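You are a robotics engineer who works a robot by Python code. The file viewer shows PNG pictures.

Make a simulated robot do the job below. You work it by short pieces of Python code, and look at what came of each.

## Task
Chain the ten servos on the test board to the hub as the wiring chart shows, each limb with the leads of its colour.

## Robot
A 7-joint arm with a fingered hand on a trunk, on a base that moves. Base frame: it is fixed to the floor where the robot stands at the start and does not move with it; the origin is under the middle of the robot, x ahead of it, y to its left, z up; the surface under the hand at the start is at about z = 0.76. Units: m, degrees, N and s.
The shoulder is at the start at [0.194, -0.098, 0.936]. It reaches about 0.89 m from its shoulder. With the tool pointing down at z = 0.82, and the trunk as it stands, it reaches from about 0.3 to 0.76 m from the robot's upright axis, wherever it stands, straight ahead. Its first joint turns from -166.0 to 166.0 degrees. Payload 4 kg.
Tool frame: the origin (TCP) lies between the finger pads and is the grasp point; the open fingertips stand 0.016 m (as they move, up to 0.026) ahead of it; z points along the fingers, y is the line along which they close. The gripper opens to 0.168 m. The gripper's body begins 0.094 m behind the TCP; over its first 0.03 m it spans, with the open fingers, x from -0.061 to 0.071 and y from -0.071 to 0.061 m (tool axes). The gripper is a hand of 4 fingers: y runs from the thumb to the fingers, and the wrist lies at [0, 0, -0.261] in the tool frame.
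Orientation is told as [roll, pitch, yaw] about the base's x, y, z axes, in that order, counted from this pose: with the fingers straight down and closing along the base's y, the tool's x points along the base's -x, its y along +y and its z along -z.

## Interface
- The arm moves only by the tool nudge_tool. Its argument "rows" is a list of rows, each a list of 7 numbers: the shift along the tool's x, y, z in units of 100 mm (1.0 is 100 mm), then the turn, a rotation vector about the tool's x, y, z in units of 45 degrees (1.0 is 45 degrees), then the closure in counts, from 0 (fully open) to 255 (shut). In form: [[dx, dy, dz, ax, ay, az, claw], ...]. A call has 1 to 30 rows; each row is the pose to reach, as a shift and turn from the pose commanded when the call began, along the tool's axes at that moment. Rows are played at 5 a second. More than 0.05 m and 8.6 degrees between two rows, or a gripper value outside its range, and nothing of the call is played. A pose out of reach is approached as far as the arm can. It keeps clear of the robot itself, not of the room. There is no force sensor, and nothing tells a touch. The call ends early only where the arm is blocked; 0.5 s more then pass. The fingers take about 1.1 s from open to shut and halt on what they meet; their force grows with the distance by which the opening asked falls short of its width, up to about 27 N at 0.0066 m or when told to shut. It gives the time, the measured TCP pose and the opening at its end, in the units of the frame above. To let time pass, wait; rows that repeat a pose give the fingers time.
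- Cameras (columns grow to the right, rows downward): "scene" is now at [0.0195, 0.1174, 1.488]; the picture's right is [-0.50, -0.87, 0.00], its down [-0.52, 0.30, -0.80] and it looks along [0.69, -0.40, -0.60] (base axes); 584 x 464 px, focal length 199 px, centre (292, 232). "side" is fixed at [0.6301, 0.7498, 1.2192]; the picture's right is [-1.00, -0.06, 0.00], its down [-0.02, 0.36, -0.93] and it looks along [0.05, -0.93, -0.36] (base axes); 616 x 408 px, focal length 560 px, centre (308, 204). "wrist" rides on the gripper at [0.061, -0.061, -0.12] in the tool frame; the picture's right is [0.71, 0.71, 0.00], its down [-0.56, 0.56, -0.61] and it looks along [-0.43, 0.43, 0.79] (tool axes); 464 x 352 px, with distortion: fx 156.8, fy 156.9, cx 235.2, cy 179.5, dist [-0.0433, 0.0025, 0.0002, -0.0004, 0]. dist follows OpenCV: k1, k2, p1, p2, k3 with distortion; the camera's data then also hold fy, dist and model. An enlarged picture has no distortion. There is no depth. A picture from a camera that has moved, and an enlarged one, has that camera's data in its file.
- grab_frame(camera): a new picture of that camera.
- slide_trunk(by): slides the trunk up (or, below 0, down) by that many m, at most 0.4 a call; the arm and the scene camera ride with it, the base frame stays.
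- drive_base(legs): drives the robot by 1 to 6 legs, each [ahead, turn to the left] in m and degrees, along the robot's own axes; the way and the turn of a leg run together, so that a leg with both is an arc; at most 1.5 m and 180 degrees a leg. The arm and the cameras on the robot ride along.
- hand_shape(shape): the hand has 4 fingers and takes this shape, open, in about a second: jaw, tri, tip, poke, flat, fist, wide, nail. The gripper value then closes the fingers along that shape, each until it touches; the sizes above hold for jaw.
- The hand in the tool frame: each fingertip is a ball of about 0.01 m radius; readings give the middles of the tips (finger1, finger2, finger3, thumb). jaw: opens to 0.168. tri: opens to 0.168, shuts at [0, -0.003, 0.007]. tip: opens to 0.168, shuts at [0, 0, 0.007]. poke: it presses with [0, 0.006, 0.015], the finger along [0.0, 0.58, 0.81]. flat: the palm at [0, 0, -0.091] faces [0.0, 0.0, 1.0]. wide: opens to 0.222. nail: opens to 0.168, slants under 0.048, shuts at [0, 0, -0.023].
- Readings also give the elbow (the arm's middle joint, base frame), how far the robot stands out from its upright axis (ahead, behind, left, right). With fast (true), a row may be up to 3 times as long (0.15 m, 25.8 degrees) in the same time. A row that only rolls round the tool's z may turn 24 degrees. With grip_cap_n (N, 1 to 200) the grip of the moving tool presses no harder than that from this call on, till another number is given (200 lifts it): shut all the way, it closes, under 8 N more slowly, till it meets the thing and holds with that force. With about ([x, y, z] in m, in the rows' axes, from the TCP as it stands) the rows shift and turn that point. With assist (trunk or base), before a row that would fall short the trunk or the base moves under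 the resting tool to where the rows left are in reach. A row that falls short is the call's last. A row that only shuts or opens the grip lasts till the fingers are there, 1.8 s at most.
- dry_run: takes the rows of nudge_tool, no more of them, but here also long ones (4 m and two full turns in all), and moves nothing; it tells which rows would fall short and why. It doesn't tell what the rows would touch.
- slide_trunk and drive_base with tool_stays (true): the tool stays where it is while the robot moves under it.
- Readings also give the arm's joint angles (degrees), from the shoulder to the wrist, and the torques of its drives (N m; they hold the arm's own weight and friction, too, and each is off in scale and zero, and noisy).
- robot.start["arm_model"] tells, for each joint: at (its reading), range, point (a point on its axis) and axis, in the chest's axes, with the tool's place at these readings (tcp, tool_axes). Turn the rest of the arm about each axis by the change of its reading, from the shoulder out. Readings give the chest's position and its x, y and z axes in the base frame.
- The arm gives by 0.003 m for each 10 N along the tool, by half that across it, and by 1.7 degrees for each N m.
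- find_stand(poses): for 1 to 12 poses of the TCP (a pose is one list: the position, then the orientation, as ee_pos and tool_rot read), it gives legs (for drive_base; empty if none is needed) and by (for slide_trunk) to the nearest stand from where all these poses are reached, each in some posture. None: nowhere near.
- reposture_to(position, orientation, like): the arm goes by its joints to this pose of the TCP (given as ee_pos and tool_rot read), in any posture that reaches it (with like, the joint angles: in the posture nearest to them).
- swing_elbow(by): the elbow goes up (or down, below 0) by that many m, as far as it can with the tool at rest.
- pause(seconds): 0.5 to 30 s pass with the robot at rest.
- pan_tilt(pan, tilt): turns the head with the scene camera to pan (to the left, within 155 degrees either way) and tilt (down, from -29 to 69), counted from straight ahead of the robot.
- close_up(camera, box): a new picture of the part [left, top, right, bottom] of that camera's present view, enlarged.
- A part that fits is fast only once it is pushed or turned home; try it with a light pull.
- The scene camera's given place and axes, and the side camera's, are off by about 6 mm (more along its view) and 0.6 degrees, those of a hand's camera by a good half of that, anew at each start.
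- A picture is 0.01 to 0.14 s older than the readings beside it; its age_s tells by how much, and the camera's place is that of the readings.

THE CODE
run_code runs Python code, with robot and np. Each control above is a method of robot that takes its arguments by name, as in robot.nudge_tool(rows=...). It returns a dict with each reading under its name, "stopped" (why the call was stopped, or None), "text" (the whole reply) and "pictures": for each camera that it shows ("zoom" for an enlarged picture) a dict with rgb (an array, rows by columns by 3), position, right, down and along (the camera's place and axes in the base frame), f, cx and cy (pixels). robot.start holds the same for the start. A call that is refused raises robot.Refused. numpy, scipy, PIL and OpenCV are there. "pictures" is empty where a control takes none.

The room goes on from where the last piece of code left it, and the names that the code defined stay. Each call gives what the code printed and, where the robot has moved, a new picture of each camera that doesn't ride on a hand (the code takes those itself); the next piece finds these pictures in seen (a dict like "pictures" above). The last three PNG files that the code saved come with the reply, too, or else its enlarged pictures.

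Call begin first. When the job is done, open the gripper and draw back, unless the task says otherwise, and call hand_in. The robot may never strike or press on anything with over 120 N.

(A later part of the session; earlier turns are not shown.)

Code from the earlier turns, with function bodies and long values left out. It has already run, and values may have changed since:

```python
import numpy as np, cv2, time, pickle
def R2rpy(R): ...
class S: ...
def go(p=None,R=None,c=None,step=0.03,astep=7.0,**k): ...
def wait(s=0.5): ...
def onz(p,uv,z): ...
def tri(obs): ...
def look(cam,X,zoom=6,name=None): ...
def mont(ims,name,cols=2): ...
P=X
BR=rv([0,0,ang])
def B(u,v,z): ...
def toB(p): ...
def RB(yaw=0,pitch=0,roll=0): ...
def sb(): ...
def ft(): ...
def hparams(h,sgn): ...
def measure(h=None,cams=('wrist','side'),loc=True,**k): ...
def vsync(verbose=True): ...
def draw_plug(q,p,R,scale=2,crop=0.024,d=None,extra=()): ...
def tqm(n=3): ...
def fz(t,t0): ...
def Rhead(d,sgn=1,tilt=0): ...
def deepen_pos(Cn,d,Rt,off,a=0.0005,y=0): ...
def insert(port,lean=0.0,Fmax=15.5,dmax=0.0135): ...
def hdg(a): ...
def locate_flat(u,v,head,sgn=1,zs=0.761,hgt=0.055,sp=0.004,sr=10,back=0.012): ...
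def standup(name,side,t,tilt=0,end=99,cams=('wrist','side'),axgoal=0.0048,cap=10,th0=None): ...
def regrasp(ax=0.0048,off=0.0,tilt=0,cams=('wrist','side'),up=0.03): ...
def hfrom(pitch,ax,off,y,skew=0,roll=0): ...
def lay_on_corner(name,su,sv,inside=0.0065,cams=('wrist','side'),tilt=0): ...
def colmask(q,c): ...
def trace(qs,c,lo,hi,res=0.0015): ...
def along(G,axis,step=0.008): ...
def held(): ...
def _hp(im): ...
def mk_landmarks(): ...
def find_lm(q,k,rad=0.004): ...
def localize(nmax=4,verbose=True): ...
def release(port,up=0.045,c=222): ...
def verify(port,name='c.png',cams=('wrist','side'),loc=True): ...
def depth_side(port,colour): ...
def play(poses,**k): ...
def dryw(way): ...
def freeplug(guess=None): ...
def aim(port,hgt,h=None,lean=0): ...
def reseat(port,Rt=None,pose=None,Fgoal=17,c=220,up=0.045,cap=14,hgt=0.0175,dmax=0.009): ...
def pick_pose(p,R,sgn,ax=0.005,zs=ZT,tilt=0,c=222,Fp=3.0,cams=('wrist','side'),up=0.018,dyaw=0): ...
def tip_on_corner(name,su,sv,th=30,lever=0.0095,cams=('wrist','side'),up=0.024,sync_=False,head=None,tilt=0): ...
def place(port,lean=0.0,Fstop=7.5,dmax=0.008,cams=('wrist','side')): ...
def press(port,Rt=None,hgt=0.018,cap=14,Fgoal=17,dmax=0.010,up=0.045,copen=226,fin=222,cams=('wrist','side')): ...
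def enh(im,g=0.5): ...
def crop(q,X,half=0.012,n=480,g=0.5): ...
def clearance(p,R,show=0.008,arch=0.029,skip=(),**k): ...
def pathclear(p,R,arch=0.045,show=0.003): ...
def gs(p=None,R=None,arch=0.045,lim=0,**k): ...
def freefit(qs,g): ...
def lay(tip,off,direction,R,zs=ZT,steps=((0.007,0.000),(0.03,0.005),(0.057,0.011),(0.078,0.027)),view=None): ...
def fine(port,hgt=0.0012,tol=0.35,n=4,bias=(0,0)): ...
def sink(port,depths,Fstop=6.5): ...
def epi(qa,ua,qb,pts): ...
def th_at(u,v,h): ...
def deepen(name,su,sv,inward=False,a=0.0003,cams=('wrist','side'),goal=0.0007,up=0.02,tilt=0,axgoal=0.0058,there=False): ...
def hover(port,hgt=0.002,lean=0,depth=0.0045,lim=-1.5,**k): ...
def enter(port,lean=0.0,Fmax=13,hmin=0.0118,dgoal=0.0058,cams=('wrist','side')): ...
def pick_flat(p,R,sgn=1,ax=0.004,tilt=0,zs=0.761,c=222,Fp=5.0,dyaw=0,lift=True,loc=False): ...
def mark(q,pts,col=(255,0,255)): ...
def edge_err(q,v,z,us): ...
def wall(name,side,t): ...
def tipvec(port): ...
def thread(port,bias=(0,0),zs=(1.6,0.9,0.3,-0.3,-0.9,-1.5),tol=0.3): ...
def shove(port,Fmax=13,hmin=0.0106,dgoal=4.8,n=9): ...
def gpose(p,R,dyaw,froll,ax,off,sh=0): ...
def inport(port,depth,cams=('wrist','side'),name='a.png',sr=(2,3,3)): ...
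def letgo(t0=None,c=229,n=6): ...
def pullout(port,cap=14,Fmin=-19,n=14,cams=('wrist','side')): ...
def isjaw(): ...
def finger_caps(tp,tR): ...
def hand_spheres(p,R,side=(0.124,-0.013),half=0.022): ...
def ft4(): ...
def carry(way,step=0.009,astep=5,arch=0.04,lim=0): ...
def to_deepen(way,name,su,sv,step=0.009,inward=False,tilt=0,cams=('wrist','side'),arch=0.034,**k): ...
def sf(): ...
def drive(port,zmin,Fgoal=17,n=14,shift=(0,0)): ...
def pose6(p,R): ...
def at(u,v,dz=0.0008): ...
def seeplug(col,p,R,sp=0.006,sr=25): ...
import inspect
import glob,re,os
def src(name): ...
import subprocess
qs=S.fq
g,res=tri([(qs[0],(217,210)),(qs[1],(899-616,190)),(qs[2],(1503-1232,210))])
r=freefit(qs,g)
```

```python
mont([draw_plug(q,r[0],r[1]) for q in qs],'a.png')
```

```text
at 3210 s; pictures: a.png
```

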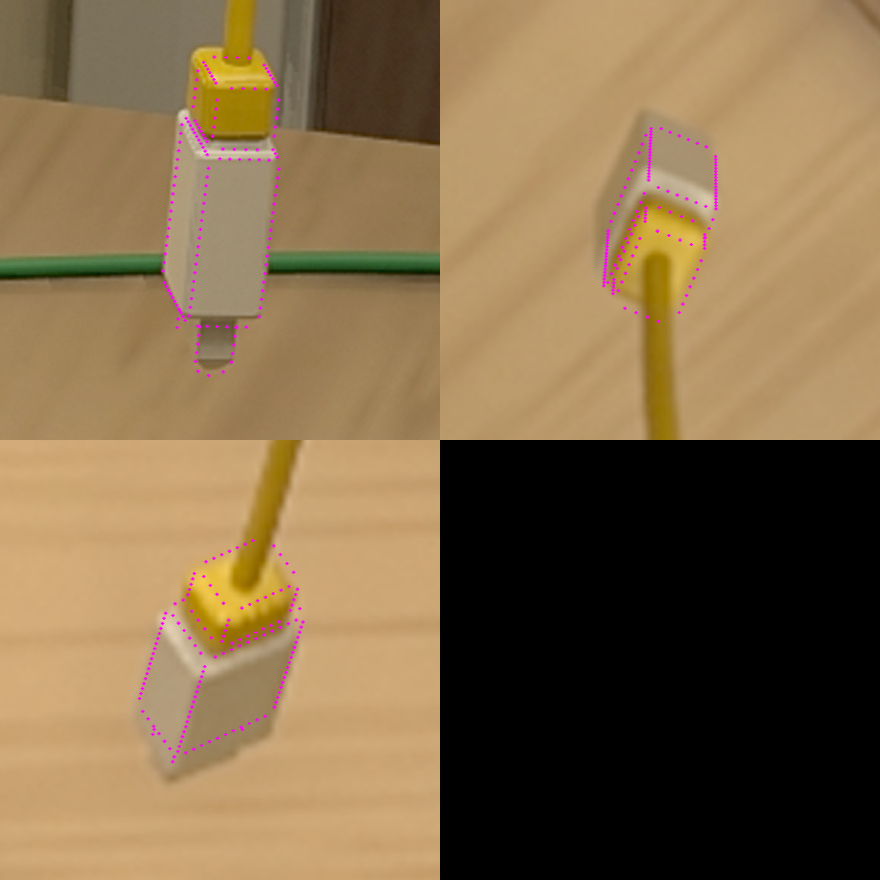

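```python
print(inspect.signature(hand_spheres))
for (u,v,hd) in [(-0.123,-0.145,-119),(-0.128,-0.145,-122),(-0.118,-0.135,-119),(-0.115,-0.15,-110),(-0.13,-0.14,-130),(-0.123,-0.145,-105)]:
    R=RB(hd+180); p=B(u,v,0.769+0.0175)
    print((u,v,hd),clearance(p,R,side=(0.124,-0.012),half=0.02,show=0.008))
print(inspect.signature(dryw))
```

```text
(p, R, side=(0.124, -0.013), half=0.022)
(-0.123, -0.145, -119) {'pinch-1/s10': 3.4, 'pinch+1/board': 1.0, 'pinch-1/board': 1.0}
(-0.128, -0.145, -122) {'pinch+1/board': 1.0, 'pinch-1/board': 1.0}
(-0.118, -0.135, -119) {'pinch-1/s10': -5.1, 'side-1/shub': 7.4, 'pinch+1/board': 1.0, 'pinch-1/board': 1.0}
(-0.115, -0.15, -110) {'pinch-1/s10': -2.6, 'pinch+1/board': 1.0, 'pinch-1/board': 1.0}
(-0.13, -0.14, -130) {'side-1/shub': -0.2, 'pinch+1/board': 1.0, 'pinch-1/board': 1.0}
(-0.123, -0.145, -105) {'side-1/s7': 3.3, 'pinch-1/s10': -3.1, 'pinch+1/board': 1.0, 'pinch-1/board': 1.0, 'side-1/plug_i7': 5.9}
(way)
at 3210 s; pictures: none, as the robot has not moved
```

```python
print('screw',toB(onz(qs[2],(1458-1232,353),0.770)),toB(onz(qs[1],(859-616,44),0.770)))
go(B(-0.185,-0.165,1.02),RB(-52),step=0.008,astep=4); wait(2); held()
freeplug(S.p+BR@[0.048,0.005,-0.207]); qs=S.fq
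```

```text
screw [-0.149  -0.1588  0.77  ] [-0.1488 -0.1587  0.77  ]
at 3215 s; pictures: scene, side, a.png
```

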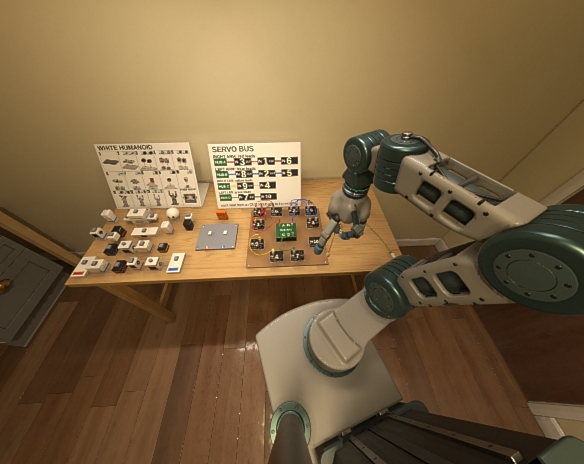

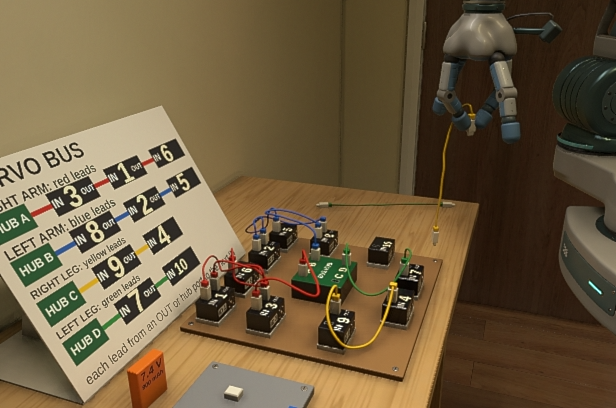

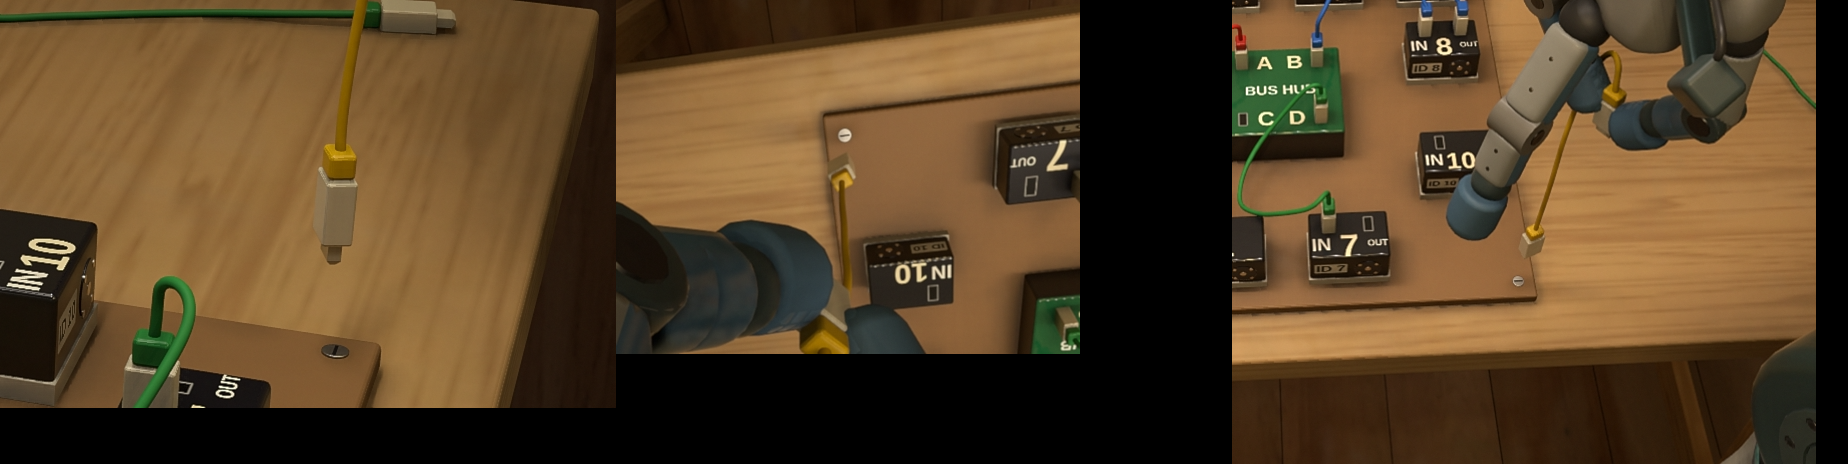

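```python
g,res=tri([(qs[0],(336,207)),(qs[1],(841-616,168)),(qs[2],(1531-1232,245))]); print(toB(g),res)
r=freefit(qs,g); mont([draw_plug(q,r[0],r[1]) for q in qs],'a.png',4)
```

```text
[-0.1453 -0.162   0.813 ] [0.0005063075821912915, 0.00028500811972396615, 0.0007821382672112618]
free tip [-0.144  -0.1622  0.7973] from tcp [ 0.0418  0.002  -0.2234] wide axis 113 [0.39, 0.28, 0.34]
at 3215 s; pictures: a.png
```

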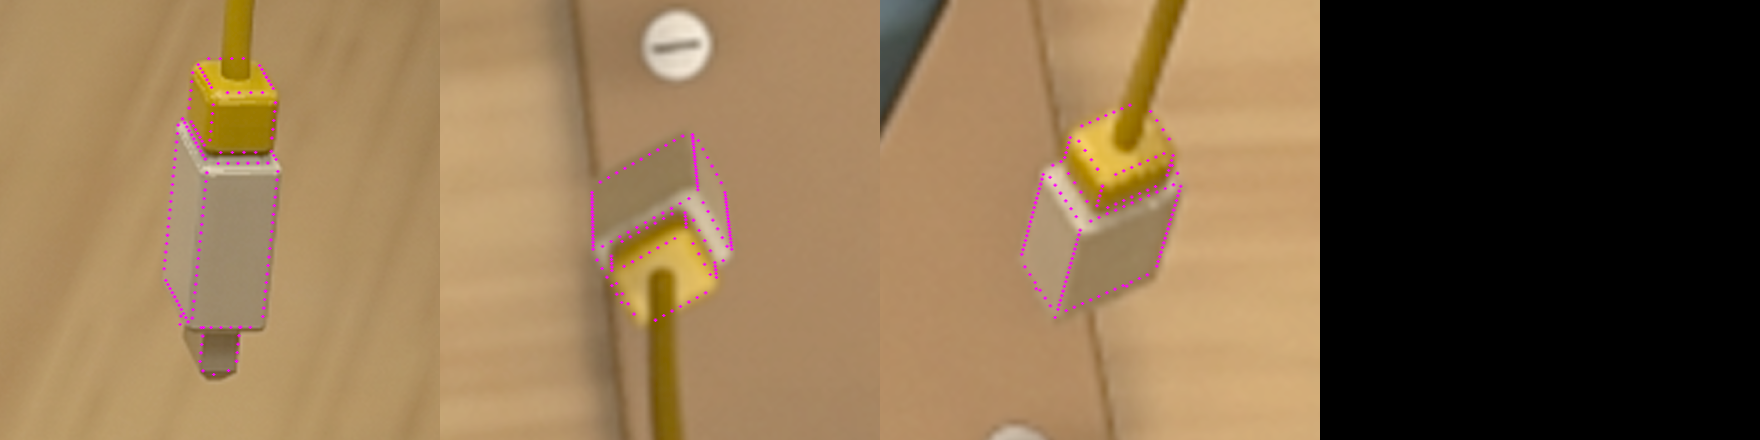

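```python
lay((-0.139,-0.162),np.array([0.0418,0.002,-0.2234]),56,S.cR,zs=0.769)
```

```text
t 3226.6 B [-0.1367 -0.0985  0.9664] cmdB [-0.1372 -0.0993  0.9654] rotB [  0.   -0.2 -51.8] w 0.0098 q [66.2, -82.7, -12.6, 127.9, 0.6, 64.7, -4.9]
at 3227 s; pictures: scene, side, a.png
```

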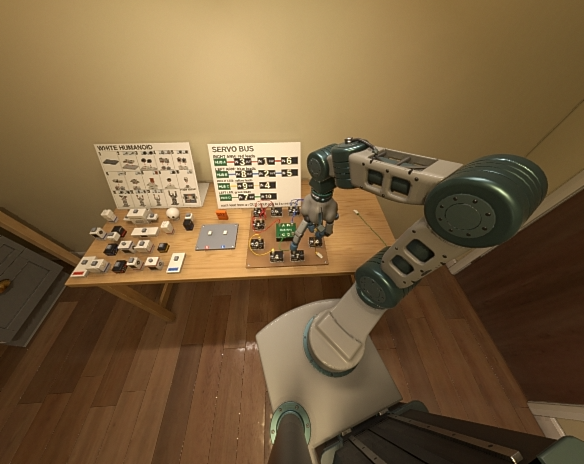

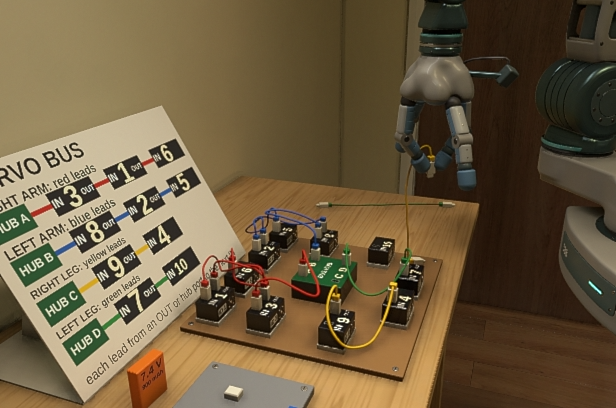

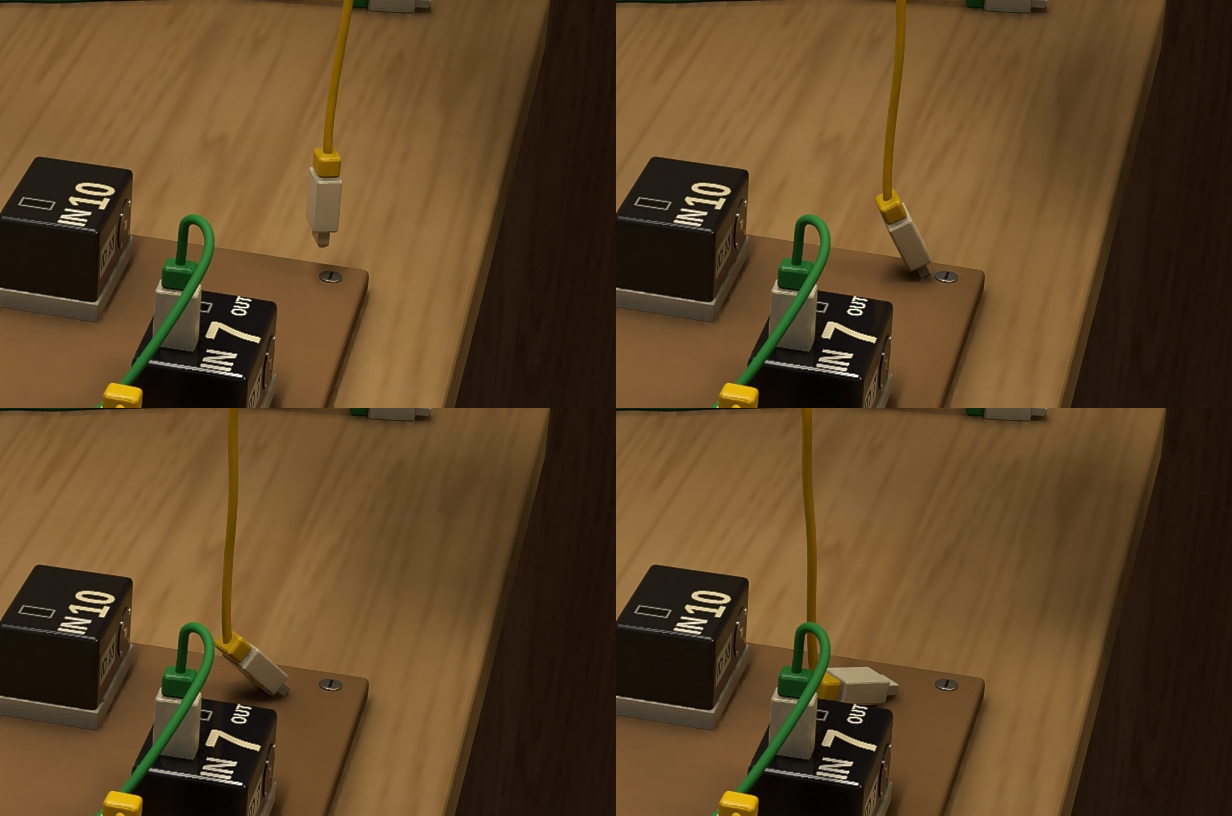

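```python
X=B(-0.12,-0.135,0.773); qs=[look('scene',X,8),look('wrist',X,5),look('side',X,6)]; mont([q['rgb'] for q in qs],'a.png',3)
```

```text
at 3227 s; pictures: a.png
```

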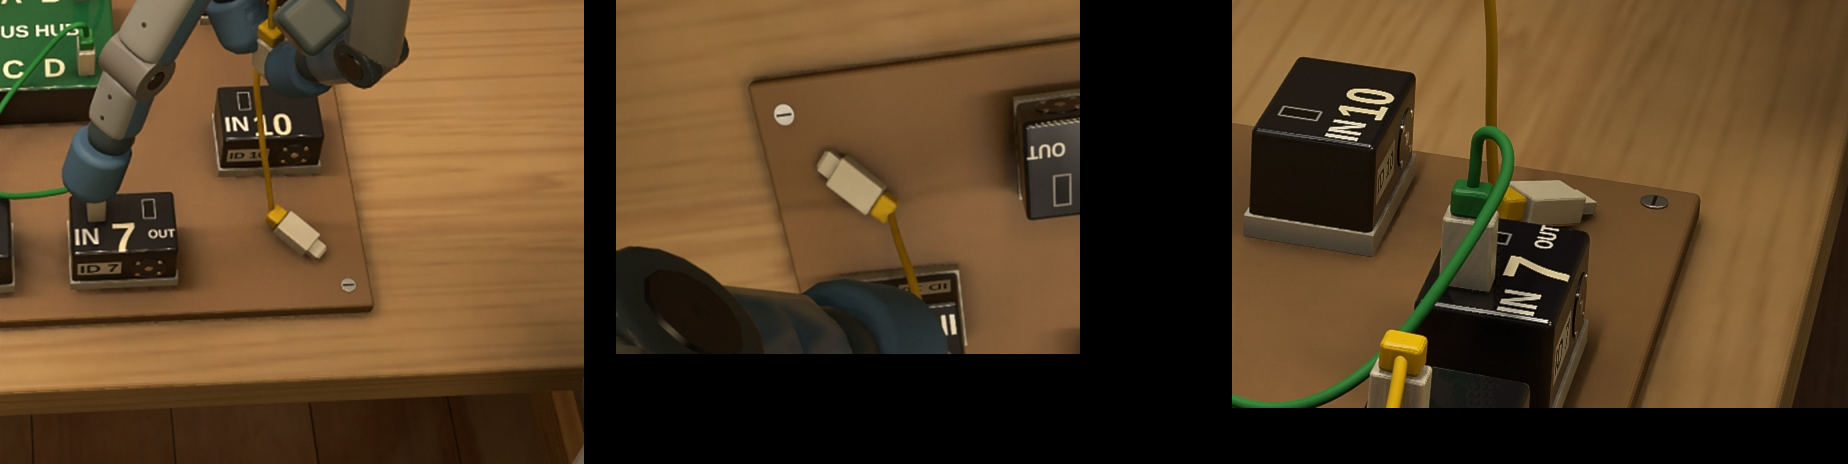

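```python
a=toB(onz(qs[1],(892-616,213),0.773)); b=toB(onz(qs[1],(821-616,158),0.773)); print(a,b,np.degrees(np.arctan2(*(b-a)[[1,0]])))
for hd in (-115,-120,-125,-130,-135):
    print(hd)
    for u in (-0.118,-0.124,-0.130,-0.136):
        row=[]
        for v in (-0.125,-0.135,-0.145,-0.155):
            c=clearance(B(u,v,0.769+0.0175),RB(hd+180),side=(0.124,-0.012),half=0.02,show=0.012); c={k:x for k,x in c.items() if 'board' not in k}
            row.append(min(c.values()) if c else 12)
        print('  ',u,row)
```

```text
[-0.1055 -0.121   0.773 ] [-0.1308 -0.1455  0.773 ] -136.02717257151969
-115
   -0.118 [-6.2, -6.2, -2.6, 6.2]
   -0.124 [-1.3, -1.3, 2.1, 9.0]
   -0.13 [3.3, 3.3, 6.3, 9.0]
   -0.136 [5.5, 8.6, 9.0, 9.0]
-120
   -0.118 [-4.7, -4.7, 0.5, 5.7]
   -0.124 [-0.2, 0.3, 4.8, 9.0]
   -0.13 [4.7, 5.1, 9.0, 9.0]
   -0.136 [9.0, 9.0, 9.0, 9.0]
-125
   -0.118 [-3.6, -3.6, -3.6, 0.4]
   -0.124 [1.3, 2.4, 2.4, 4.9]
   -0.13 [6.5, 7.5, 8.4, 9.0]
   -0.136 [9.0, 9.0, 9.0, 9.0]
-130
   -0.118 [-10.5, -10.5, -5.5, 4.5]
   -0.124 [-6.2, -6.2, -3.9, 5.1]
   -0.13 [-0.2, -0.2, 0.9, 7.7]
   -0.136 [5.8, 5.8, 6.5, 9.0]
-135
   -0.118 [-10.9, -8.2, 1.8, 9.0]
   -0.124 [-10.9, -8.2, 1.8, 9.0]
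   -0.13 [-8.2, -7.2, 2.0, 9.0]
   -0.136 [-2.2, -1.9, 4.4, 9.0]
at 3227 s; pictures: none, as the robot has not moved
```

```python
go(B(-0.155,-0.13,0.985),step=0.004); go(B(-0.17,-0.145,1.008),step=0.004); go(B(-0.182,-0.164,1.008),step=0.004); wait(2); held()
freeplug(S.p+BR@[0.042,0.002,-0.207]); qs=S.fq
r=freefit(qs,S.p+BR@[0.0405,0.002,-0.2075]); mont([draw_plug(q,r[0],r[1]) for q in qs],'a.png',4)
```

```text
free tip [-0.1435 -0.1585  0.7842] from tcp [ 0.0377  0.0059 -0.223 ] wide axis 151 [0.45, 0.28, 0.22]
at 3235 s; pictures: scene, side, a.png
```

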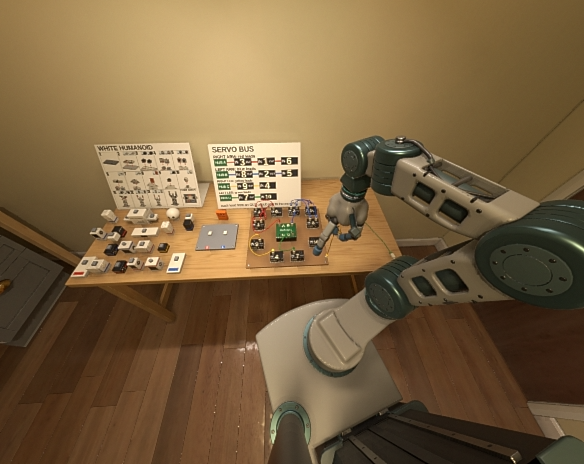

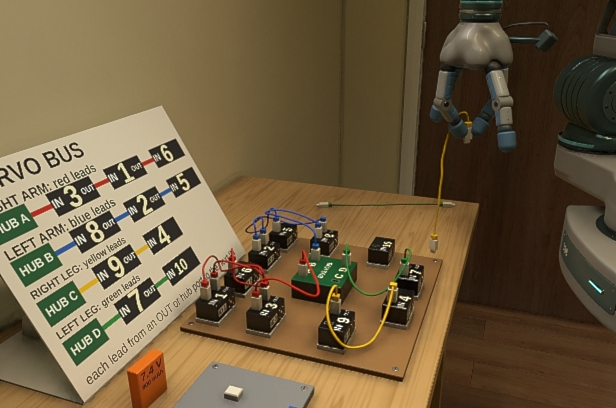

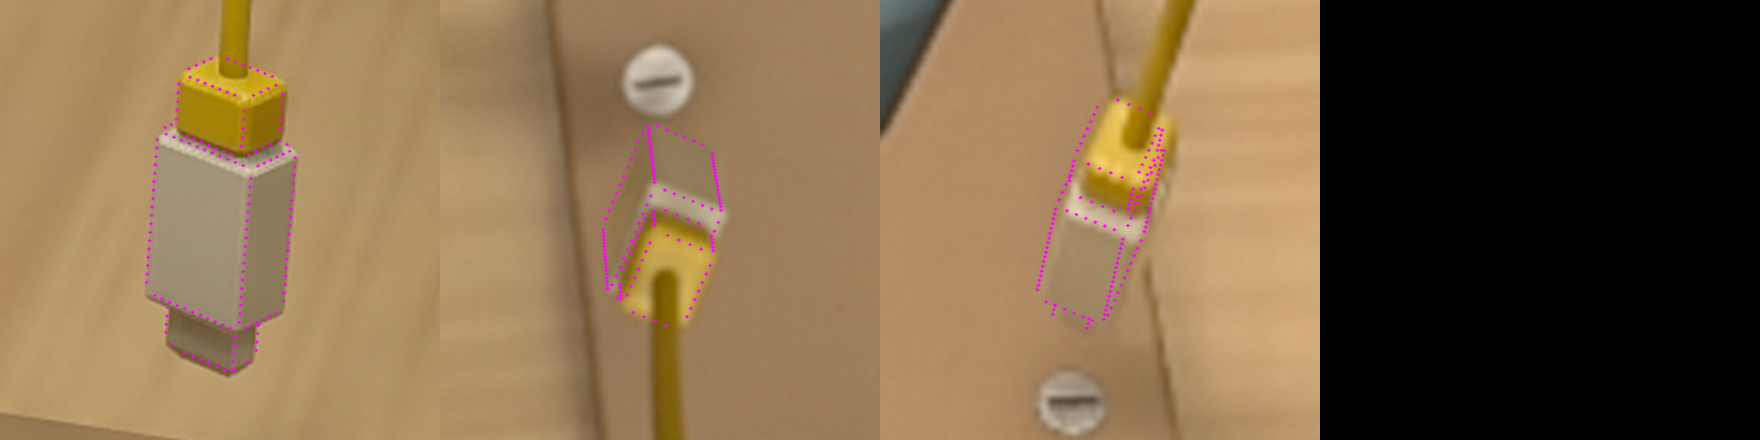

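```python
lay((-0.141,-0.1635),np.array([0.0377,0.0059,-0.223]),62,S.cR,zs=0.769,steps=((0.006,0.0),(0.018,0.006),(0.03,0.016),(0.04,0.033)))
X=B(-0.125,-0.14,0.773); qs=[look('scene',X,8),look('wrist',X,5),look('side',X,6)]; mont([q['rgb'] for q in qs],'b.png',3)
```

```text
t 3244.5 B [-0.16   -0.133   0.9588] cmdB [-0.1599 -0.1341  0.959 ] rotB [ -0.1  -0.2 -51.8] w 0.0098 q [72.1, -84.9, -16.6, 133.1, 0.5, 63.5, -8.6]
at 3245 s; pictures: scene, side, a.png, b.png
```

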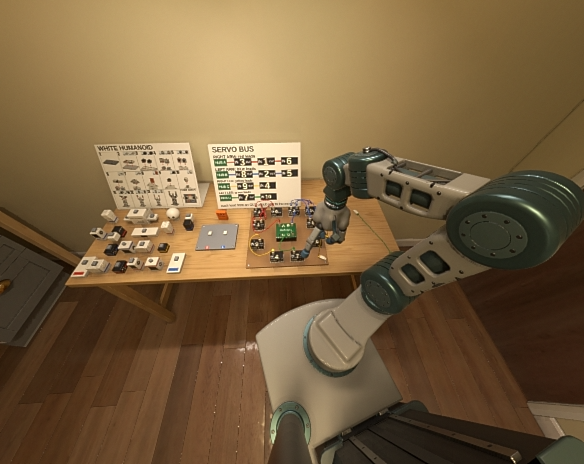

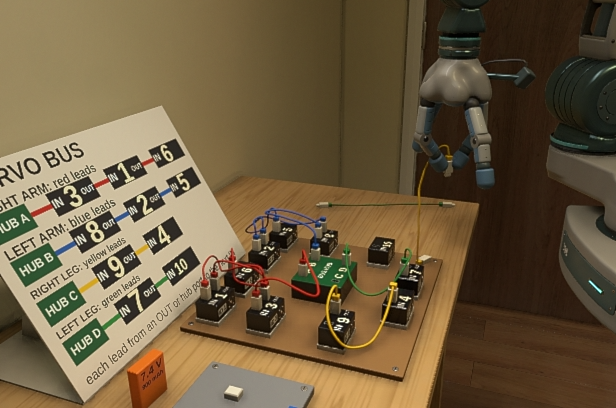

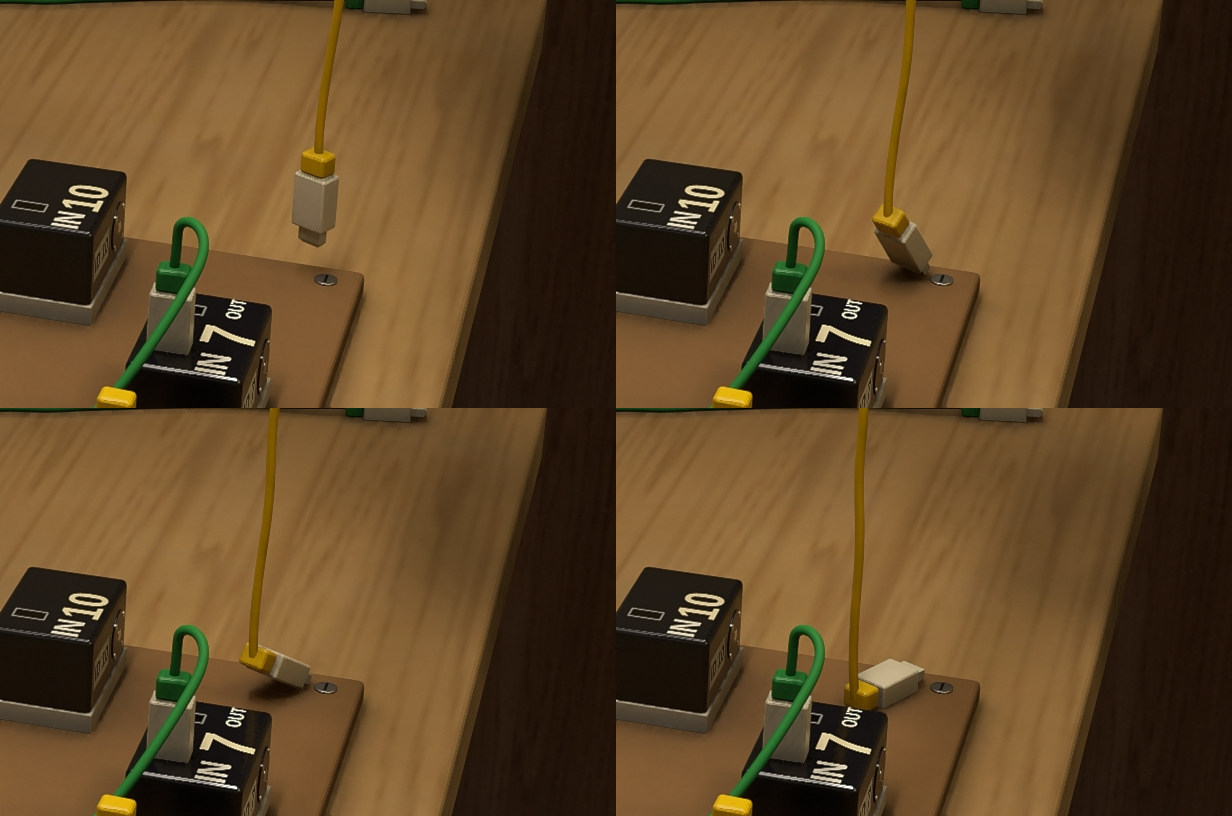

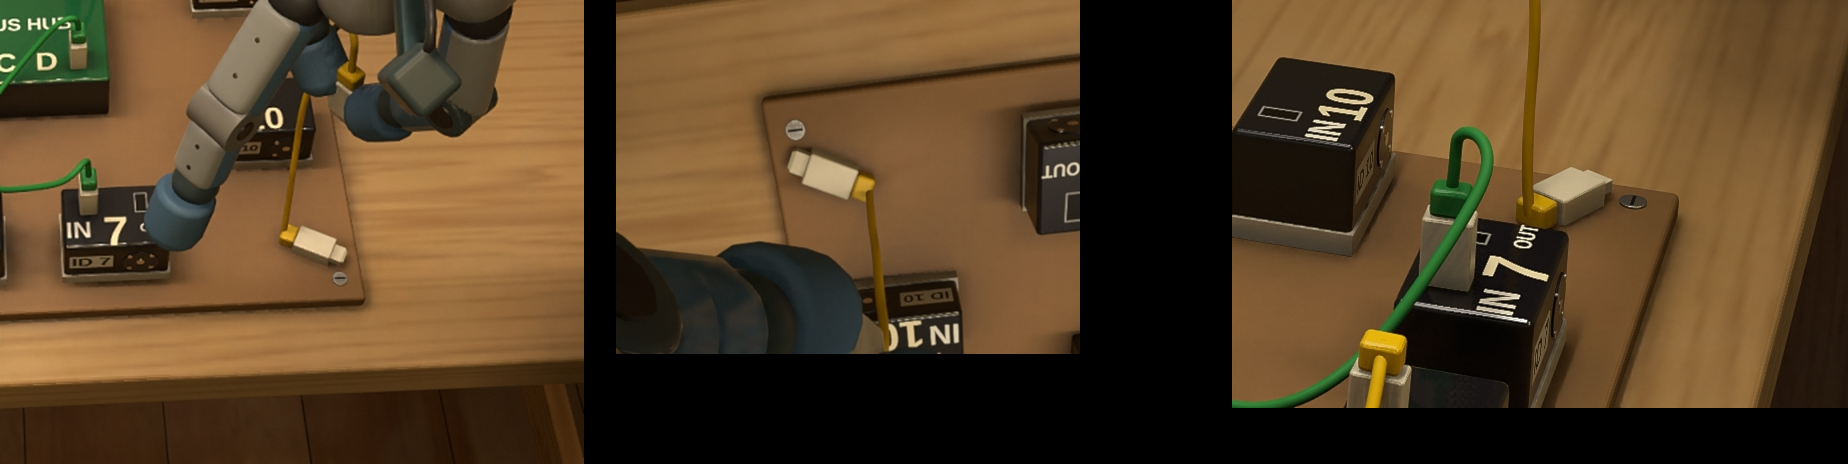

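```python
carry([(B(-0.125,-0.085,0.942),RB(-62)),(B(-0.09,-0.04,0.915),RB(-75)),(B(-0.055,0.0,0.885),RB(-88)),(B(-0.028,0.022,0.862),RB(-90))],step=0.006,astep=3); wait(0.5); held(); vsync()
measure(loc=False,sr=(3,10,3)); print(hparams(S.h,S.sgn))
X=B(-0.125,-0.14,0.773); I=S.ims+[look('scene',X,6)['rgb'],look('side',P['C'],4)['rgb'],look('wrist',P['C'],3)['rgb']]; mont(I,'a.png',3)
```

```text
loc 7 d [-0.5  0.5 -0.2] sig [0.22 0.2  0.08] res 11.6 tcp-cmd [-0.03  0.38  1.28]
{'pitch': 88.3, 'ax': 0.0036, 'off': 0.0008, 'y': -0.0002} skew -2.2 roll 2.4 [0.42, 0.38] [(0.1, 0.5, -0.1), (0.0, 0.2, -0.2)]
{'pitch': 88.3, 'ax': 0.0036, 'off': 0.0008, 'y': -0.0002}
at 3254 s; pictures: scene, side, a.png
```

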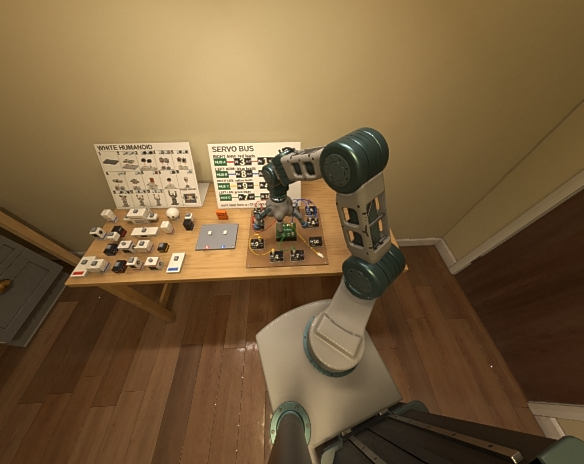

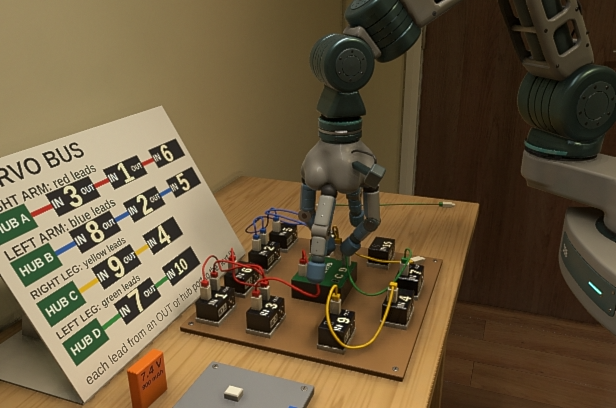

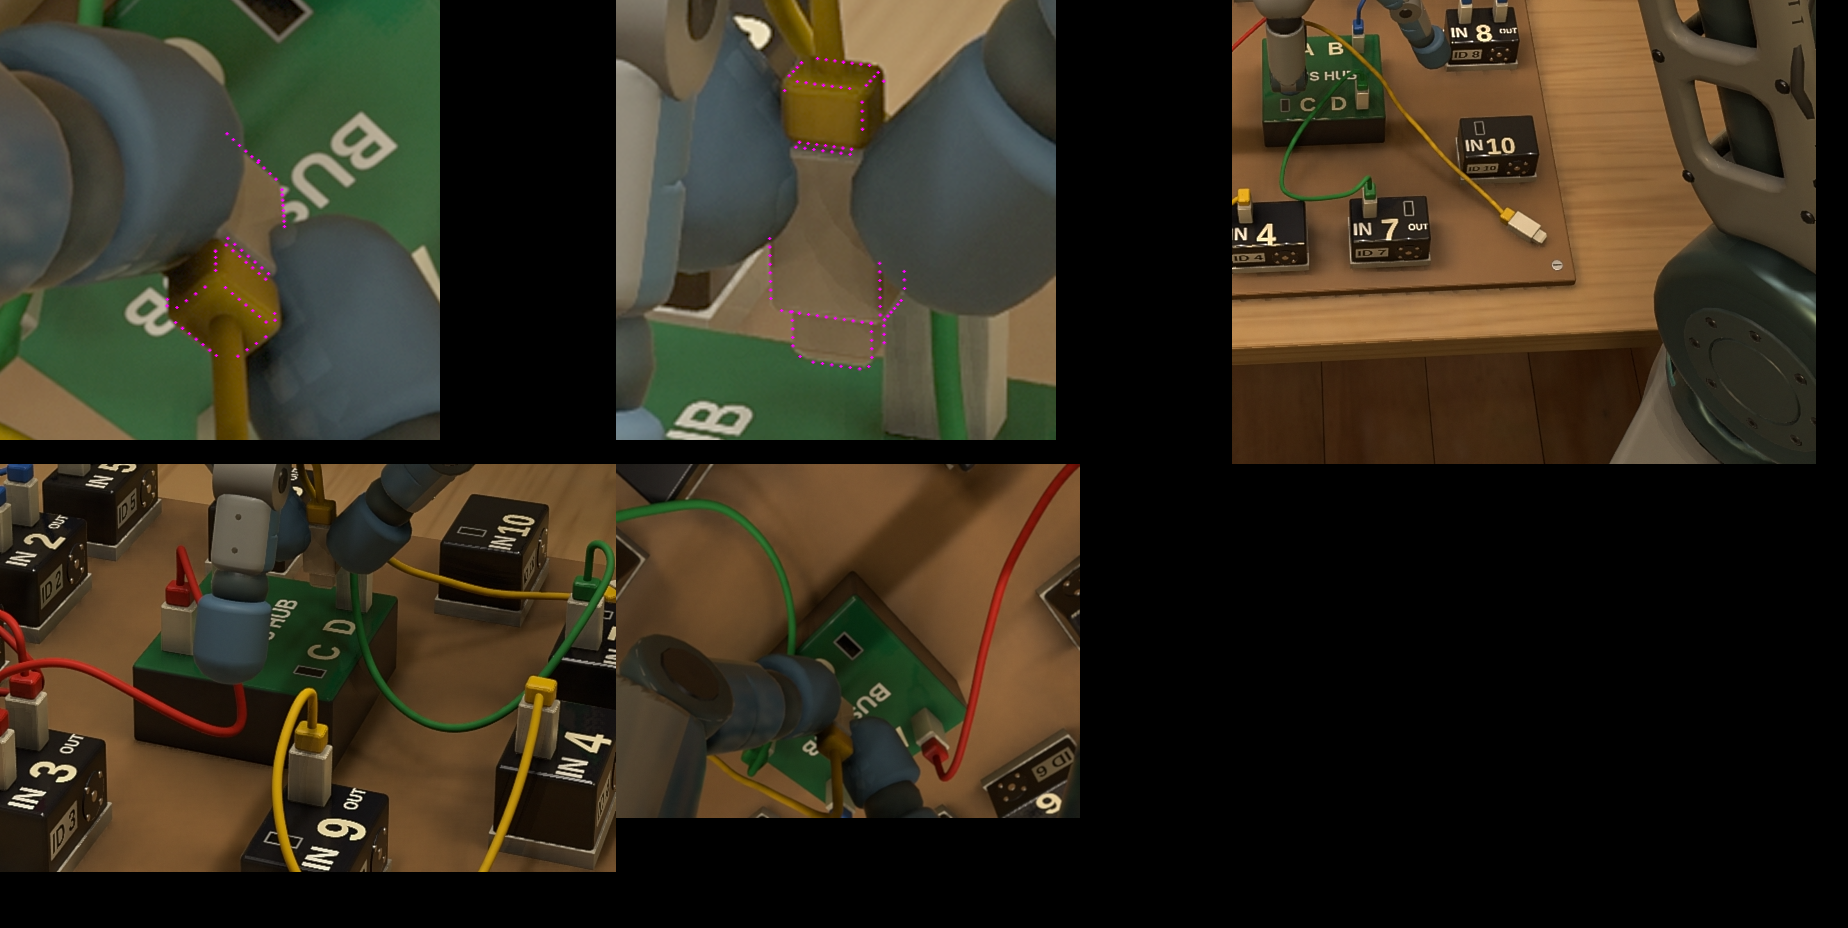

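```python
print(hover('C',0.002)); I=S.ims
e,F=thread('C',bias=(0,0.7)); print(e,F); mont(I+S.ims,'a.png',4)
```

```text
rot [  2.2  -1.7 -87.7] {}
loc 7 d [0.2 0.7 0.5] sig [0.18 0.14 0.06] res 9.7 tcp-cmd [ 0.26  0.08 -0.57]
{'pitch': 88.9, 'ax': 0.0034, 'off': 0.0008, 'y': 0.0001} skew -2.2 roll 0.7 [0.43, 0.39] [(0.3, 1.0, -0.3), (0.2, 0.8, -0.5)]
  C: tip du 0.56 dv -0.13 dz 1.69 mm; tilt about u -0.7 v -0.1 yaw 1.7
(array([ 0.5563, -0.1345,  1.6862]), array([-0.6764, -0.1023,  1.6764]))
thread [(-0.6, 1.9, 2.1, -0.3), (0.4, 0.6, 0.8, -0.2), (-0.3, 0.8, 0.1, 0.9), (-0.3, 0.8, 0.1, 0.8), (0.4, 1.3, -0.5, 1.0), (0.3, 0.2, -1.6, 3.9)]
{'pitch': 85.3, 'ax': 0.0027, 'off': 0.0005, 'y': 0.0001} skew -2.1 roll 1.0 [0.43, 0.37] [(0.0, 0.1, -0.0)]
  C: tip du 0.34 dv 1.67 dz -0.91 mm; tilt about u 3.3 v -0.2 yaw 0.1
[ 0.3385  1.6652 -0.912 ] 3.9
at 3270 s; pictures: scene, side, a.png
```

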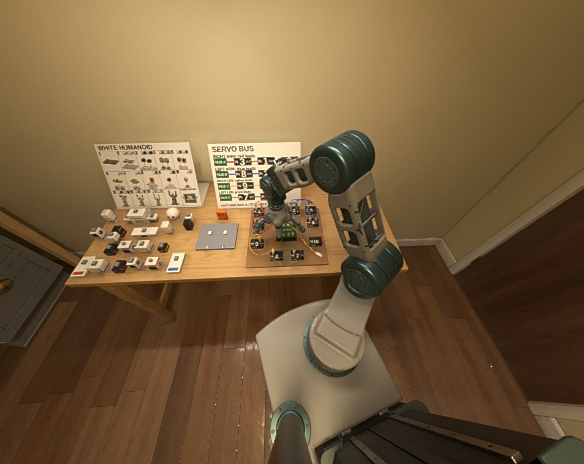

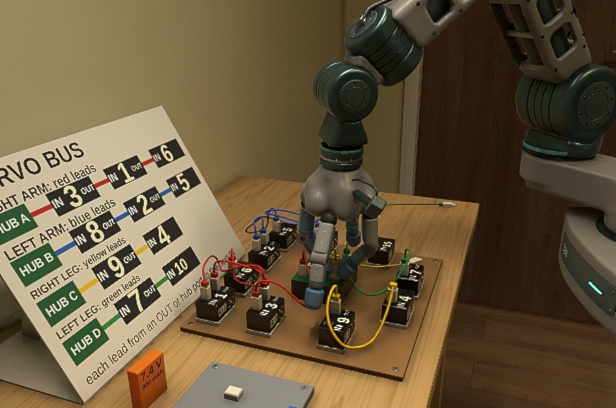

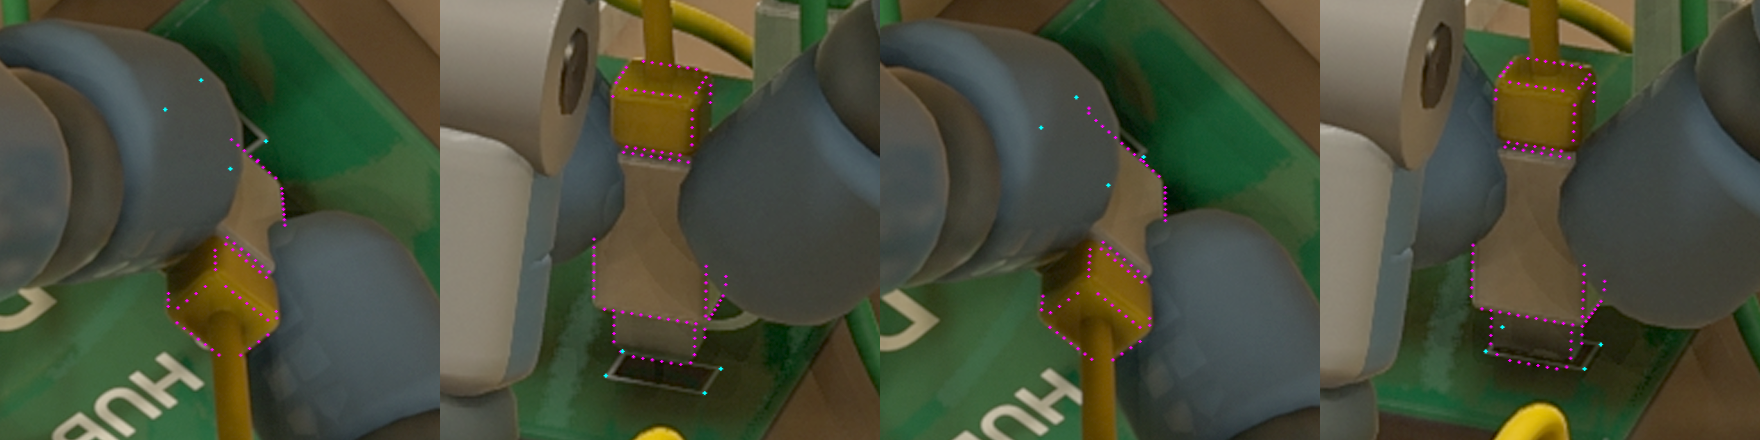

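```python
q=look('side',P['C']+[0,0,0.004],20); q2=look('wrist',P['C'],8); mont([q['rgb'],q2['rgb']],'a.png',2); print(fz(tqm(2),S.t0))
```

```text
4.1
at 3271 s; pictures: scene, side, a.png
```

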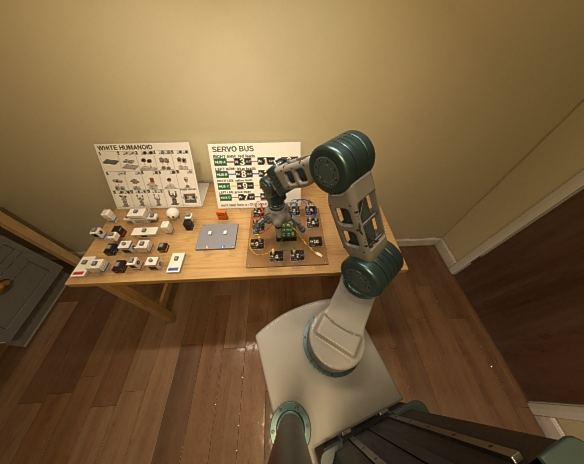

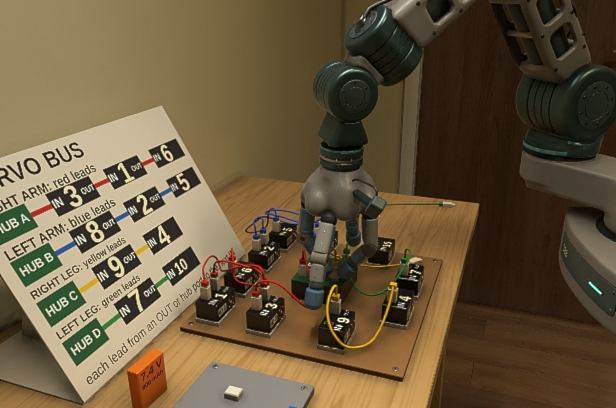

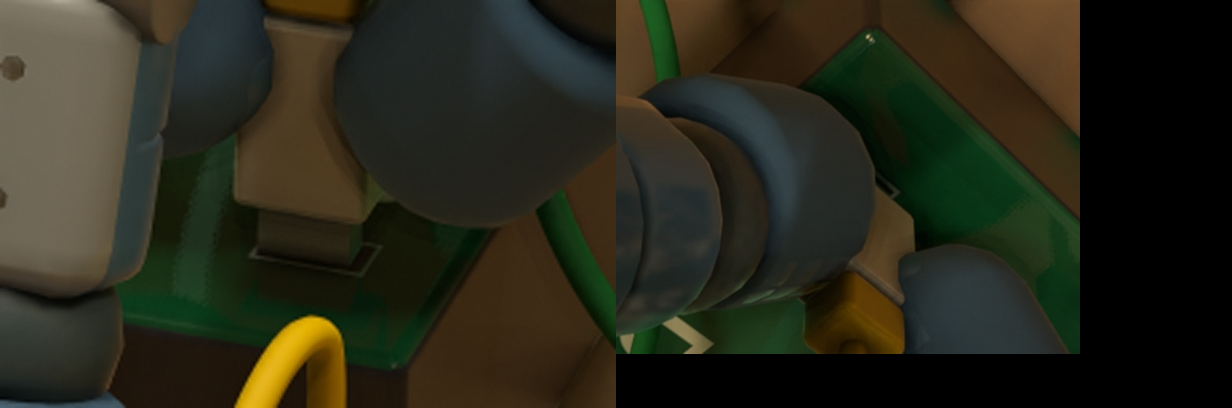

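```python
go(S.cp+BR@[0,0.0007,0],step=0.001); ok=shove('C',Fmax=12.5,dgoal=5); print(ok,ft()); mont(S.ims,'a.png',4)
```

```text
shove [(5.3, 1.3), (7.4, 2.1), (8.0, 2.2), (8.4, 2.4), (3.6, 5.5)]
{'pitch': 82.2, 'ax': -0.0002, 'off': 0.0008, 'y': -0.0008} skew -1.1 roll 0.8 [0.42, 0.31] [(0.0, 0.0, -0.4), (0.0, 0.0, -0.7)]
  C: tip du -0.12 dv 1.35 dz -2.56 mm; tilt about u 6.6 v -1.2 yaw 0.3
False w=9.4 f2=[-0.4  8.5  3.6] th=[  0.3 -11.2   4.4] side=[97.2  4.5] z=0.8239 tq=[-15.53, -4.0]
at 3276 s; pictures: scene, side, a.png
```

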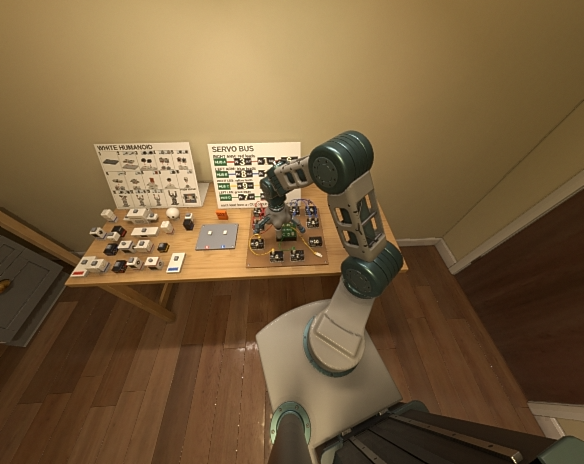

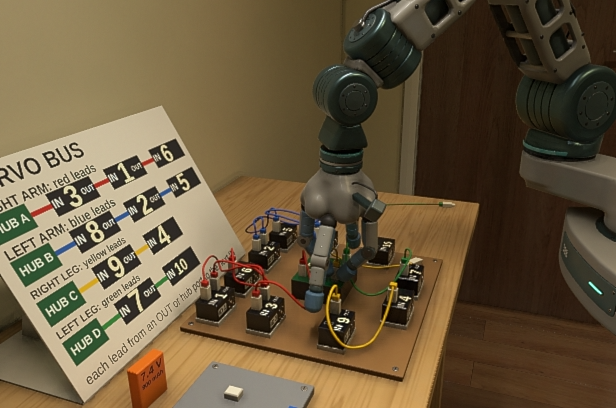

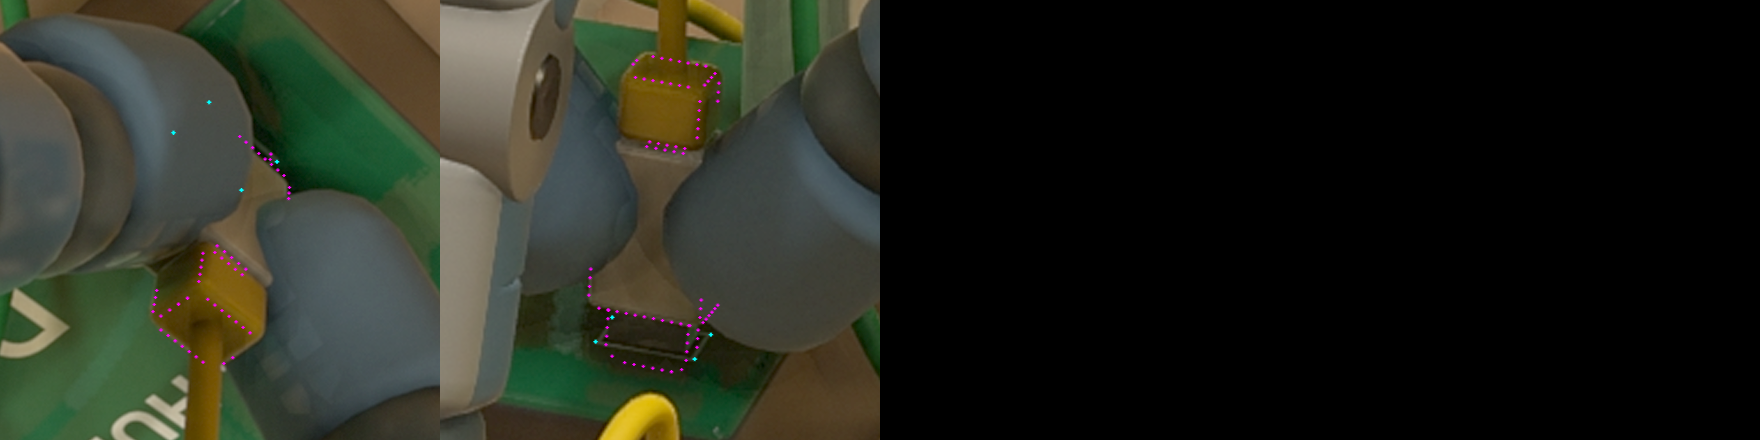

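```python
X=P['C']+[0,0,0.014]; q=look('side',X,16); q2=look('wrist',X,6); q3=look('scene',X,16); mont([q['rgb'],q2['rgb'],q3['rgb']],'a.png',3); print(fz(tqm(2),S.t0), ft4(), (S.p-P['C'])@BR*1e3, (S.cp-P['C'])@BR*1e3, R2rpy(BR.T@S.R))
```

```text
3.7 w=9.4 [[97.2, 0.2, 4.5], [-0.4, 8.5, 3.6], [-96.9, -0.1, 4.5], [0.3, -11.2, 4.4]] [ 0.0232  0.3394 20.7214] [ 0.1345  1.0018 19.6599] [  2.3662  -1.2008 -89.1389]
at 3277 s; pictures: scene, side, a.png
```

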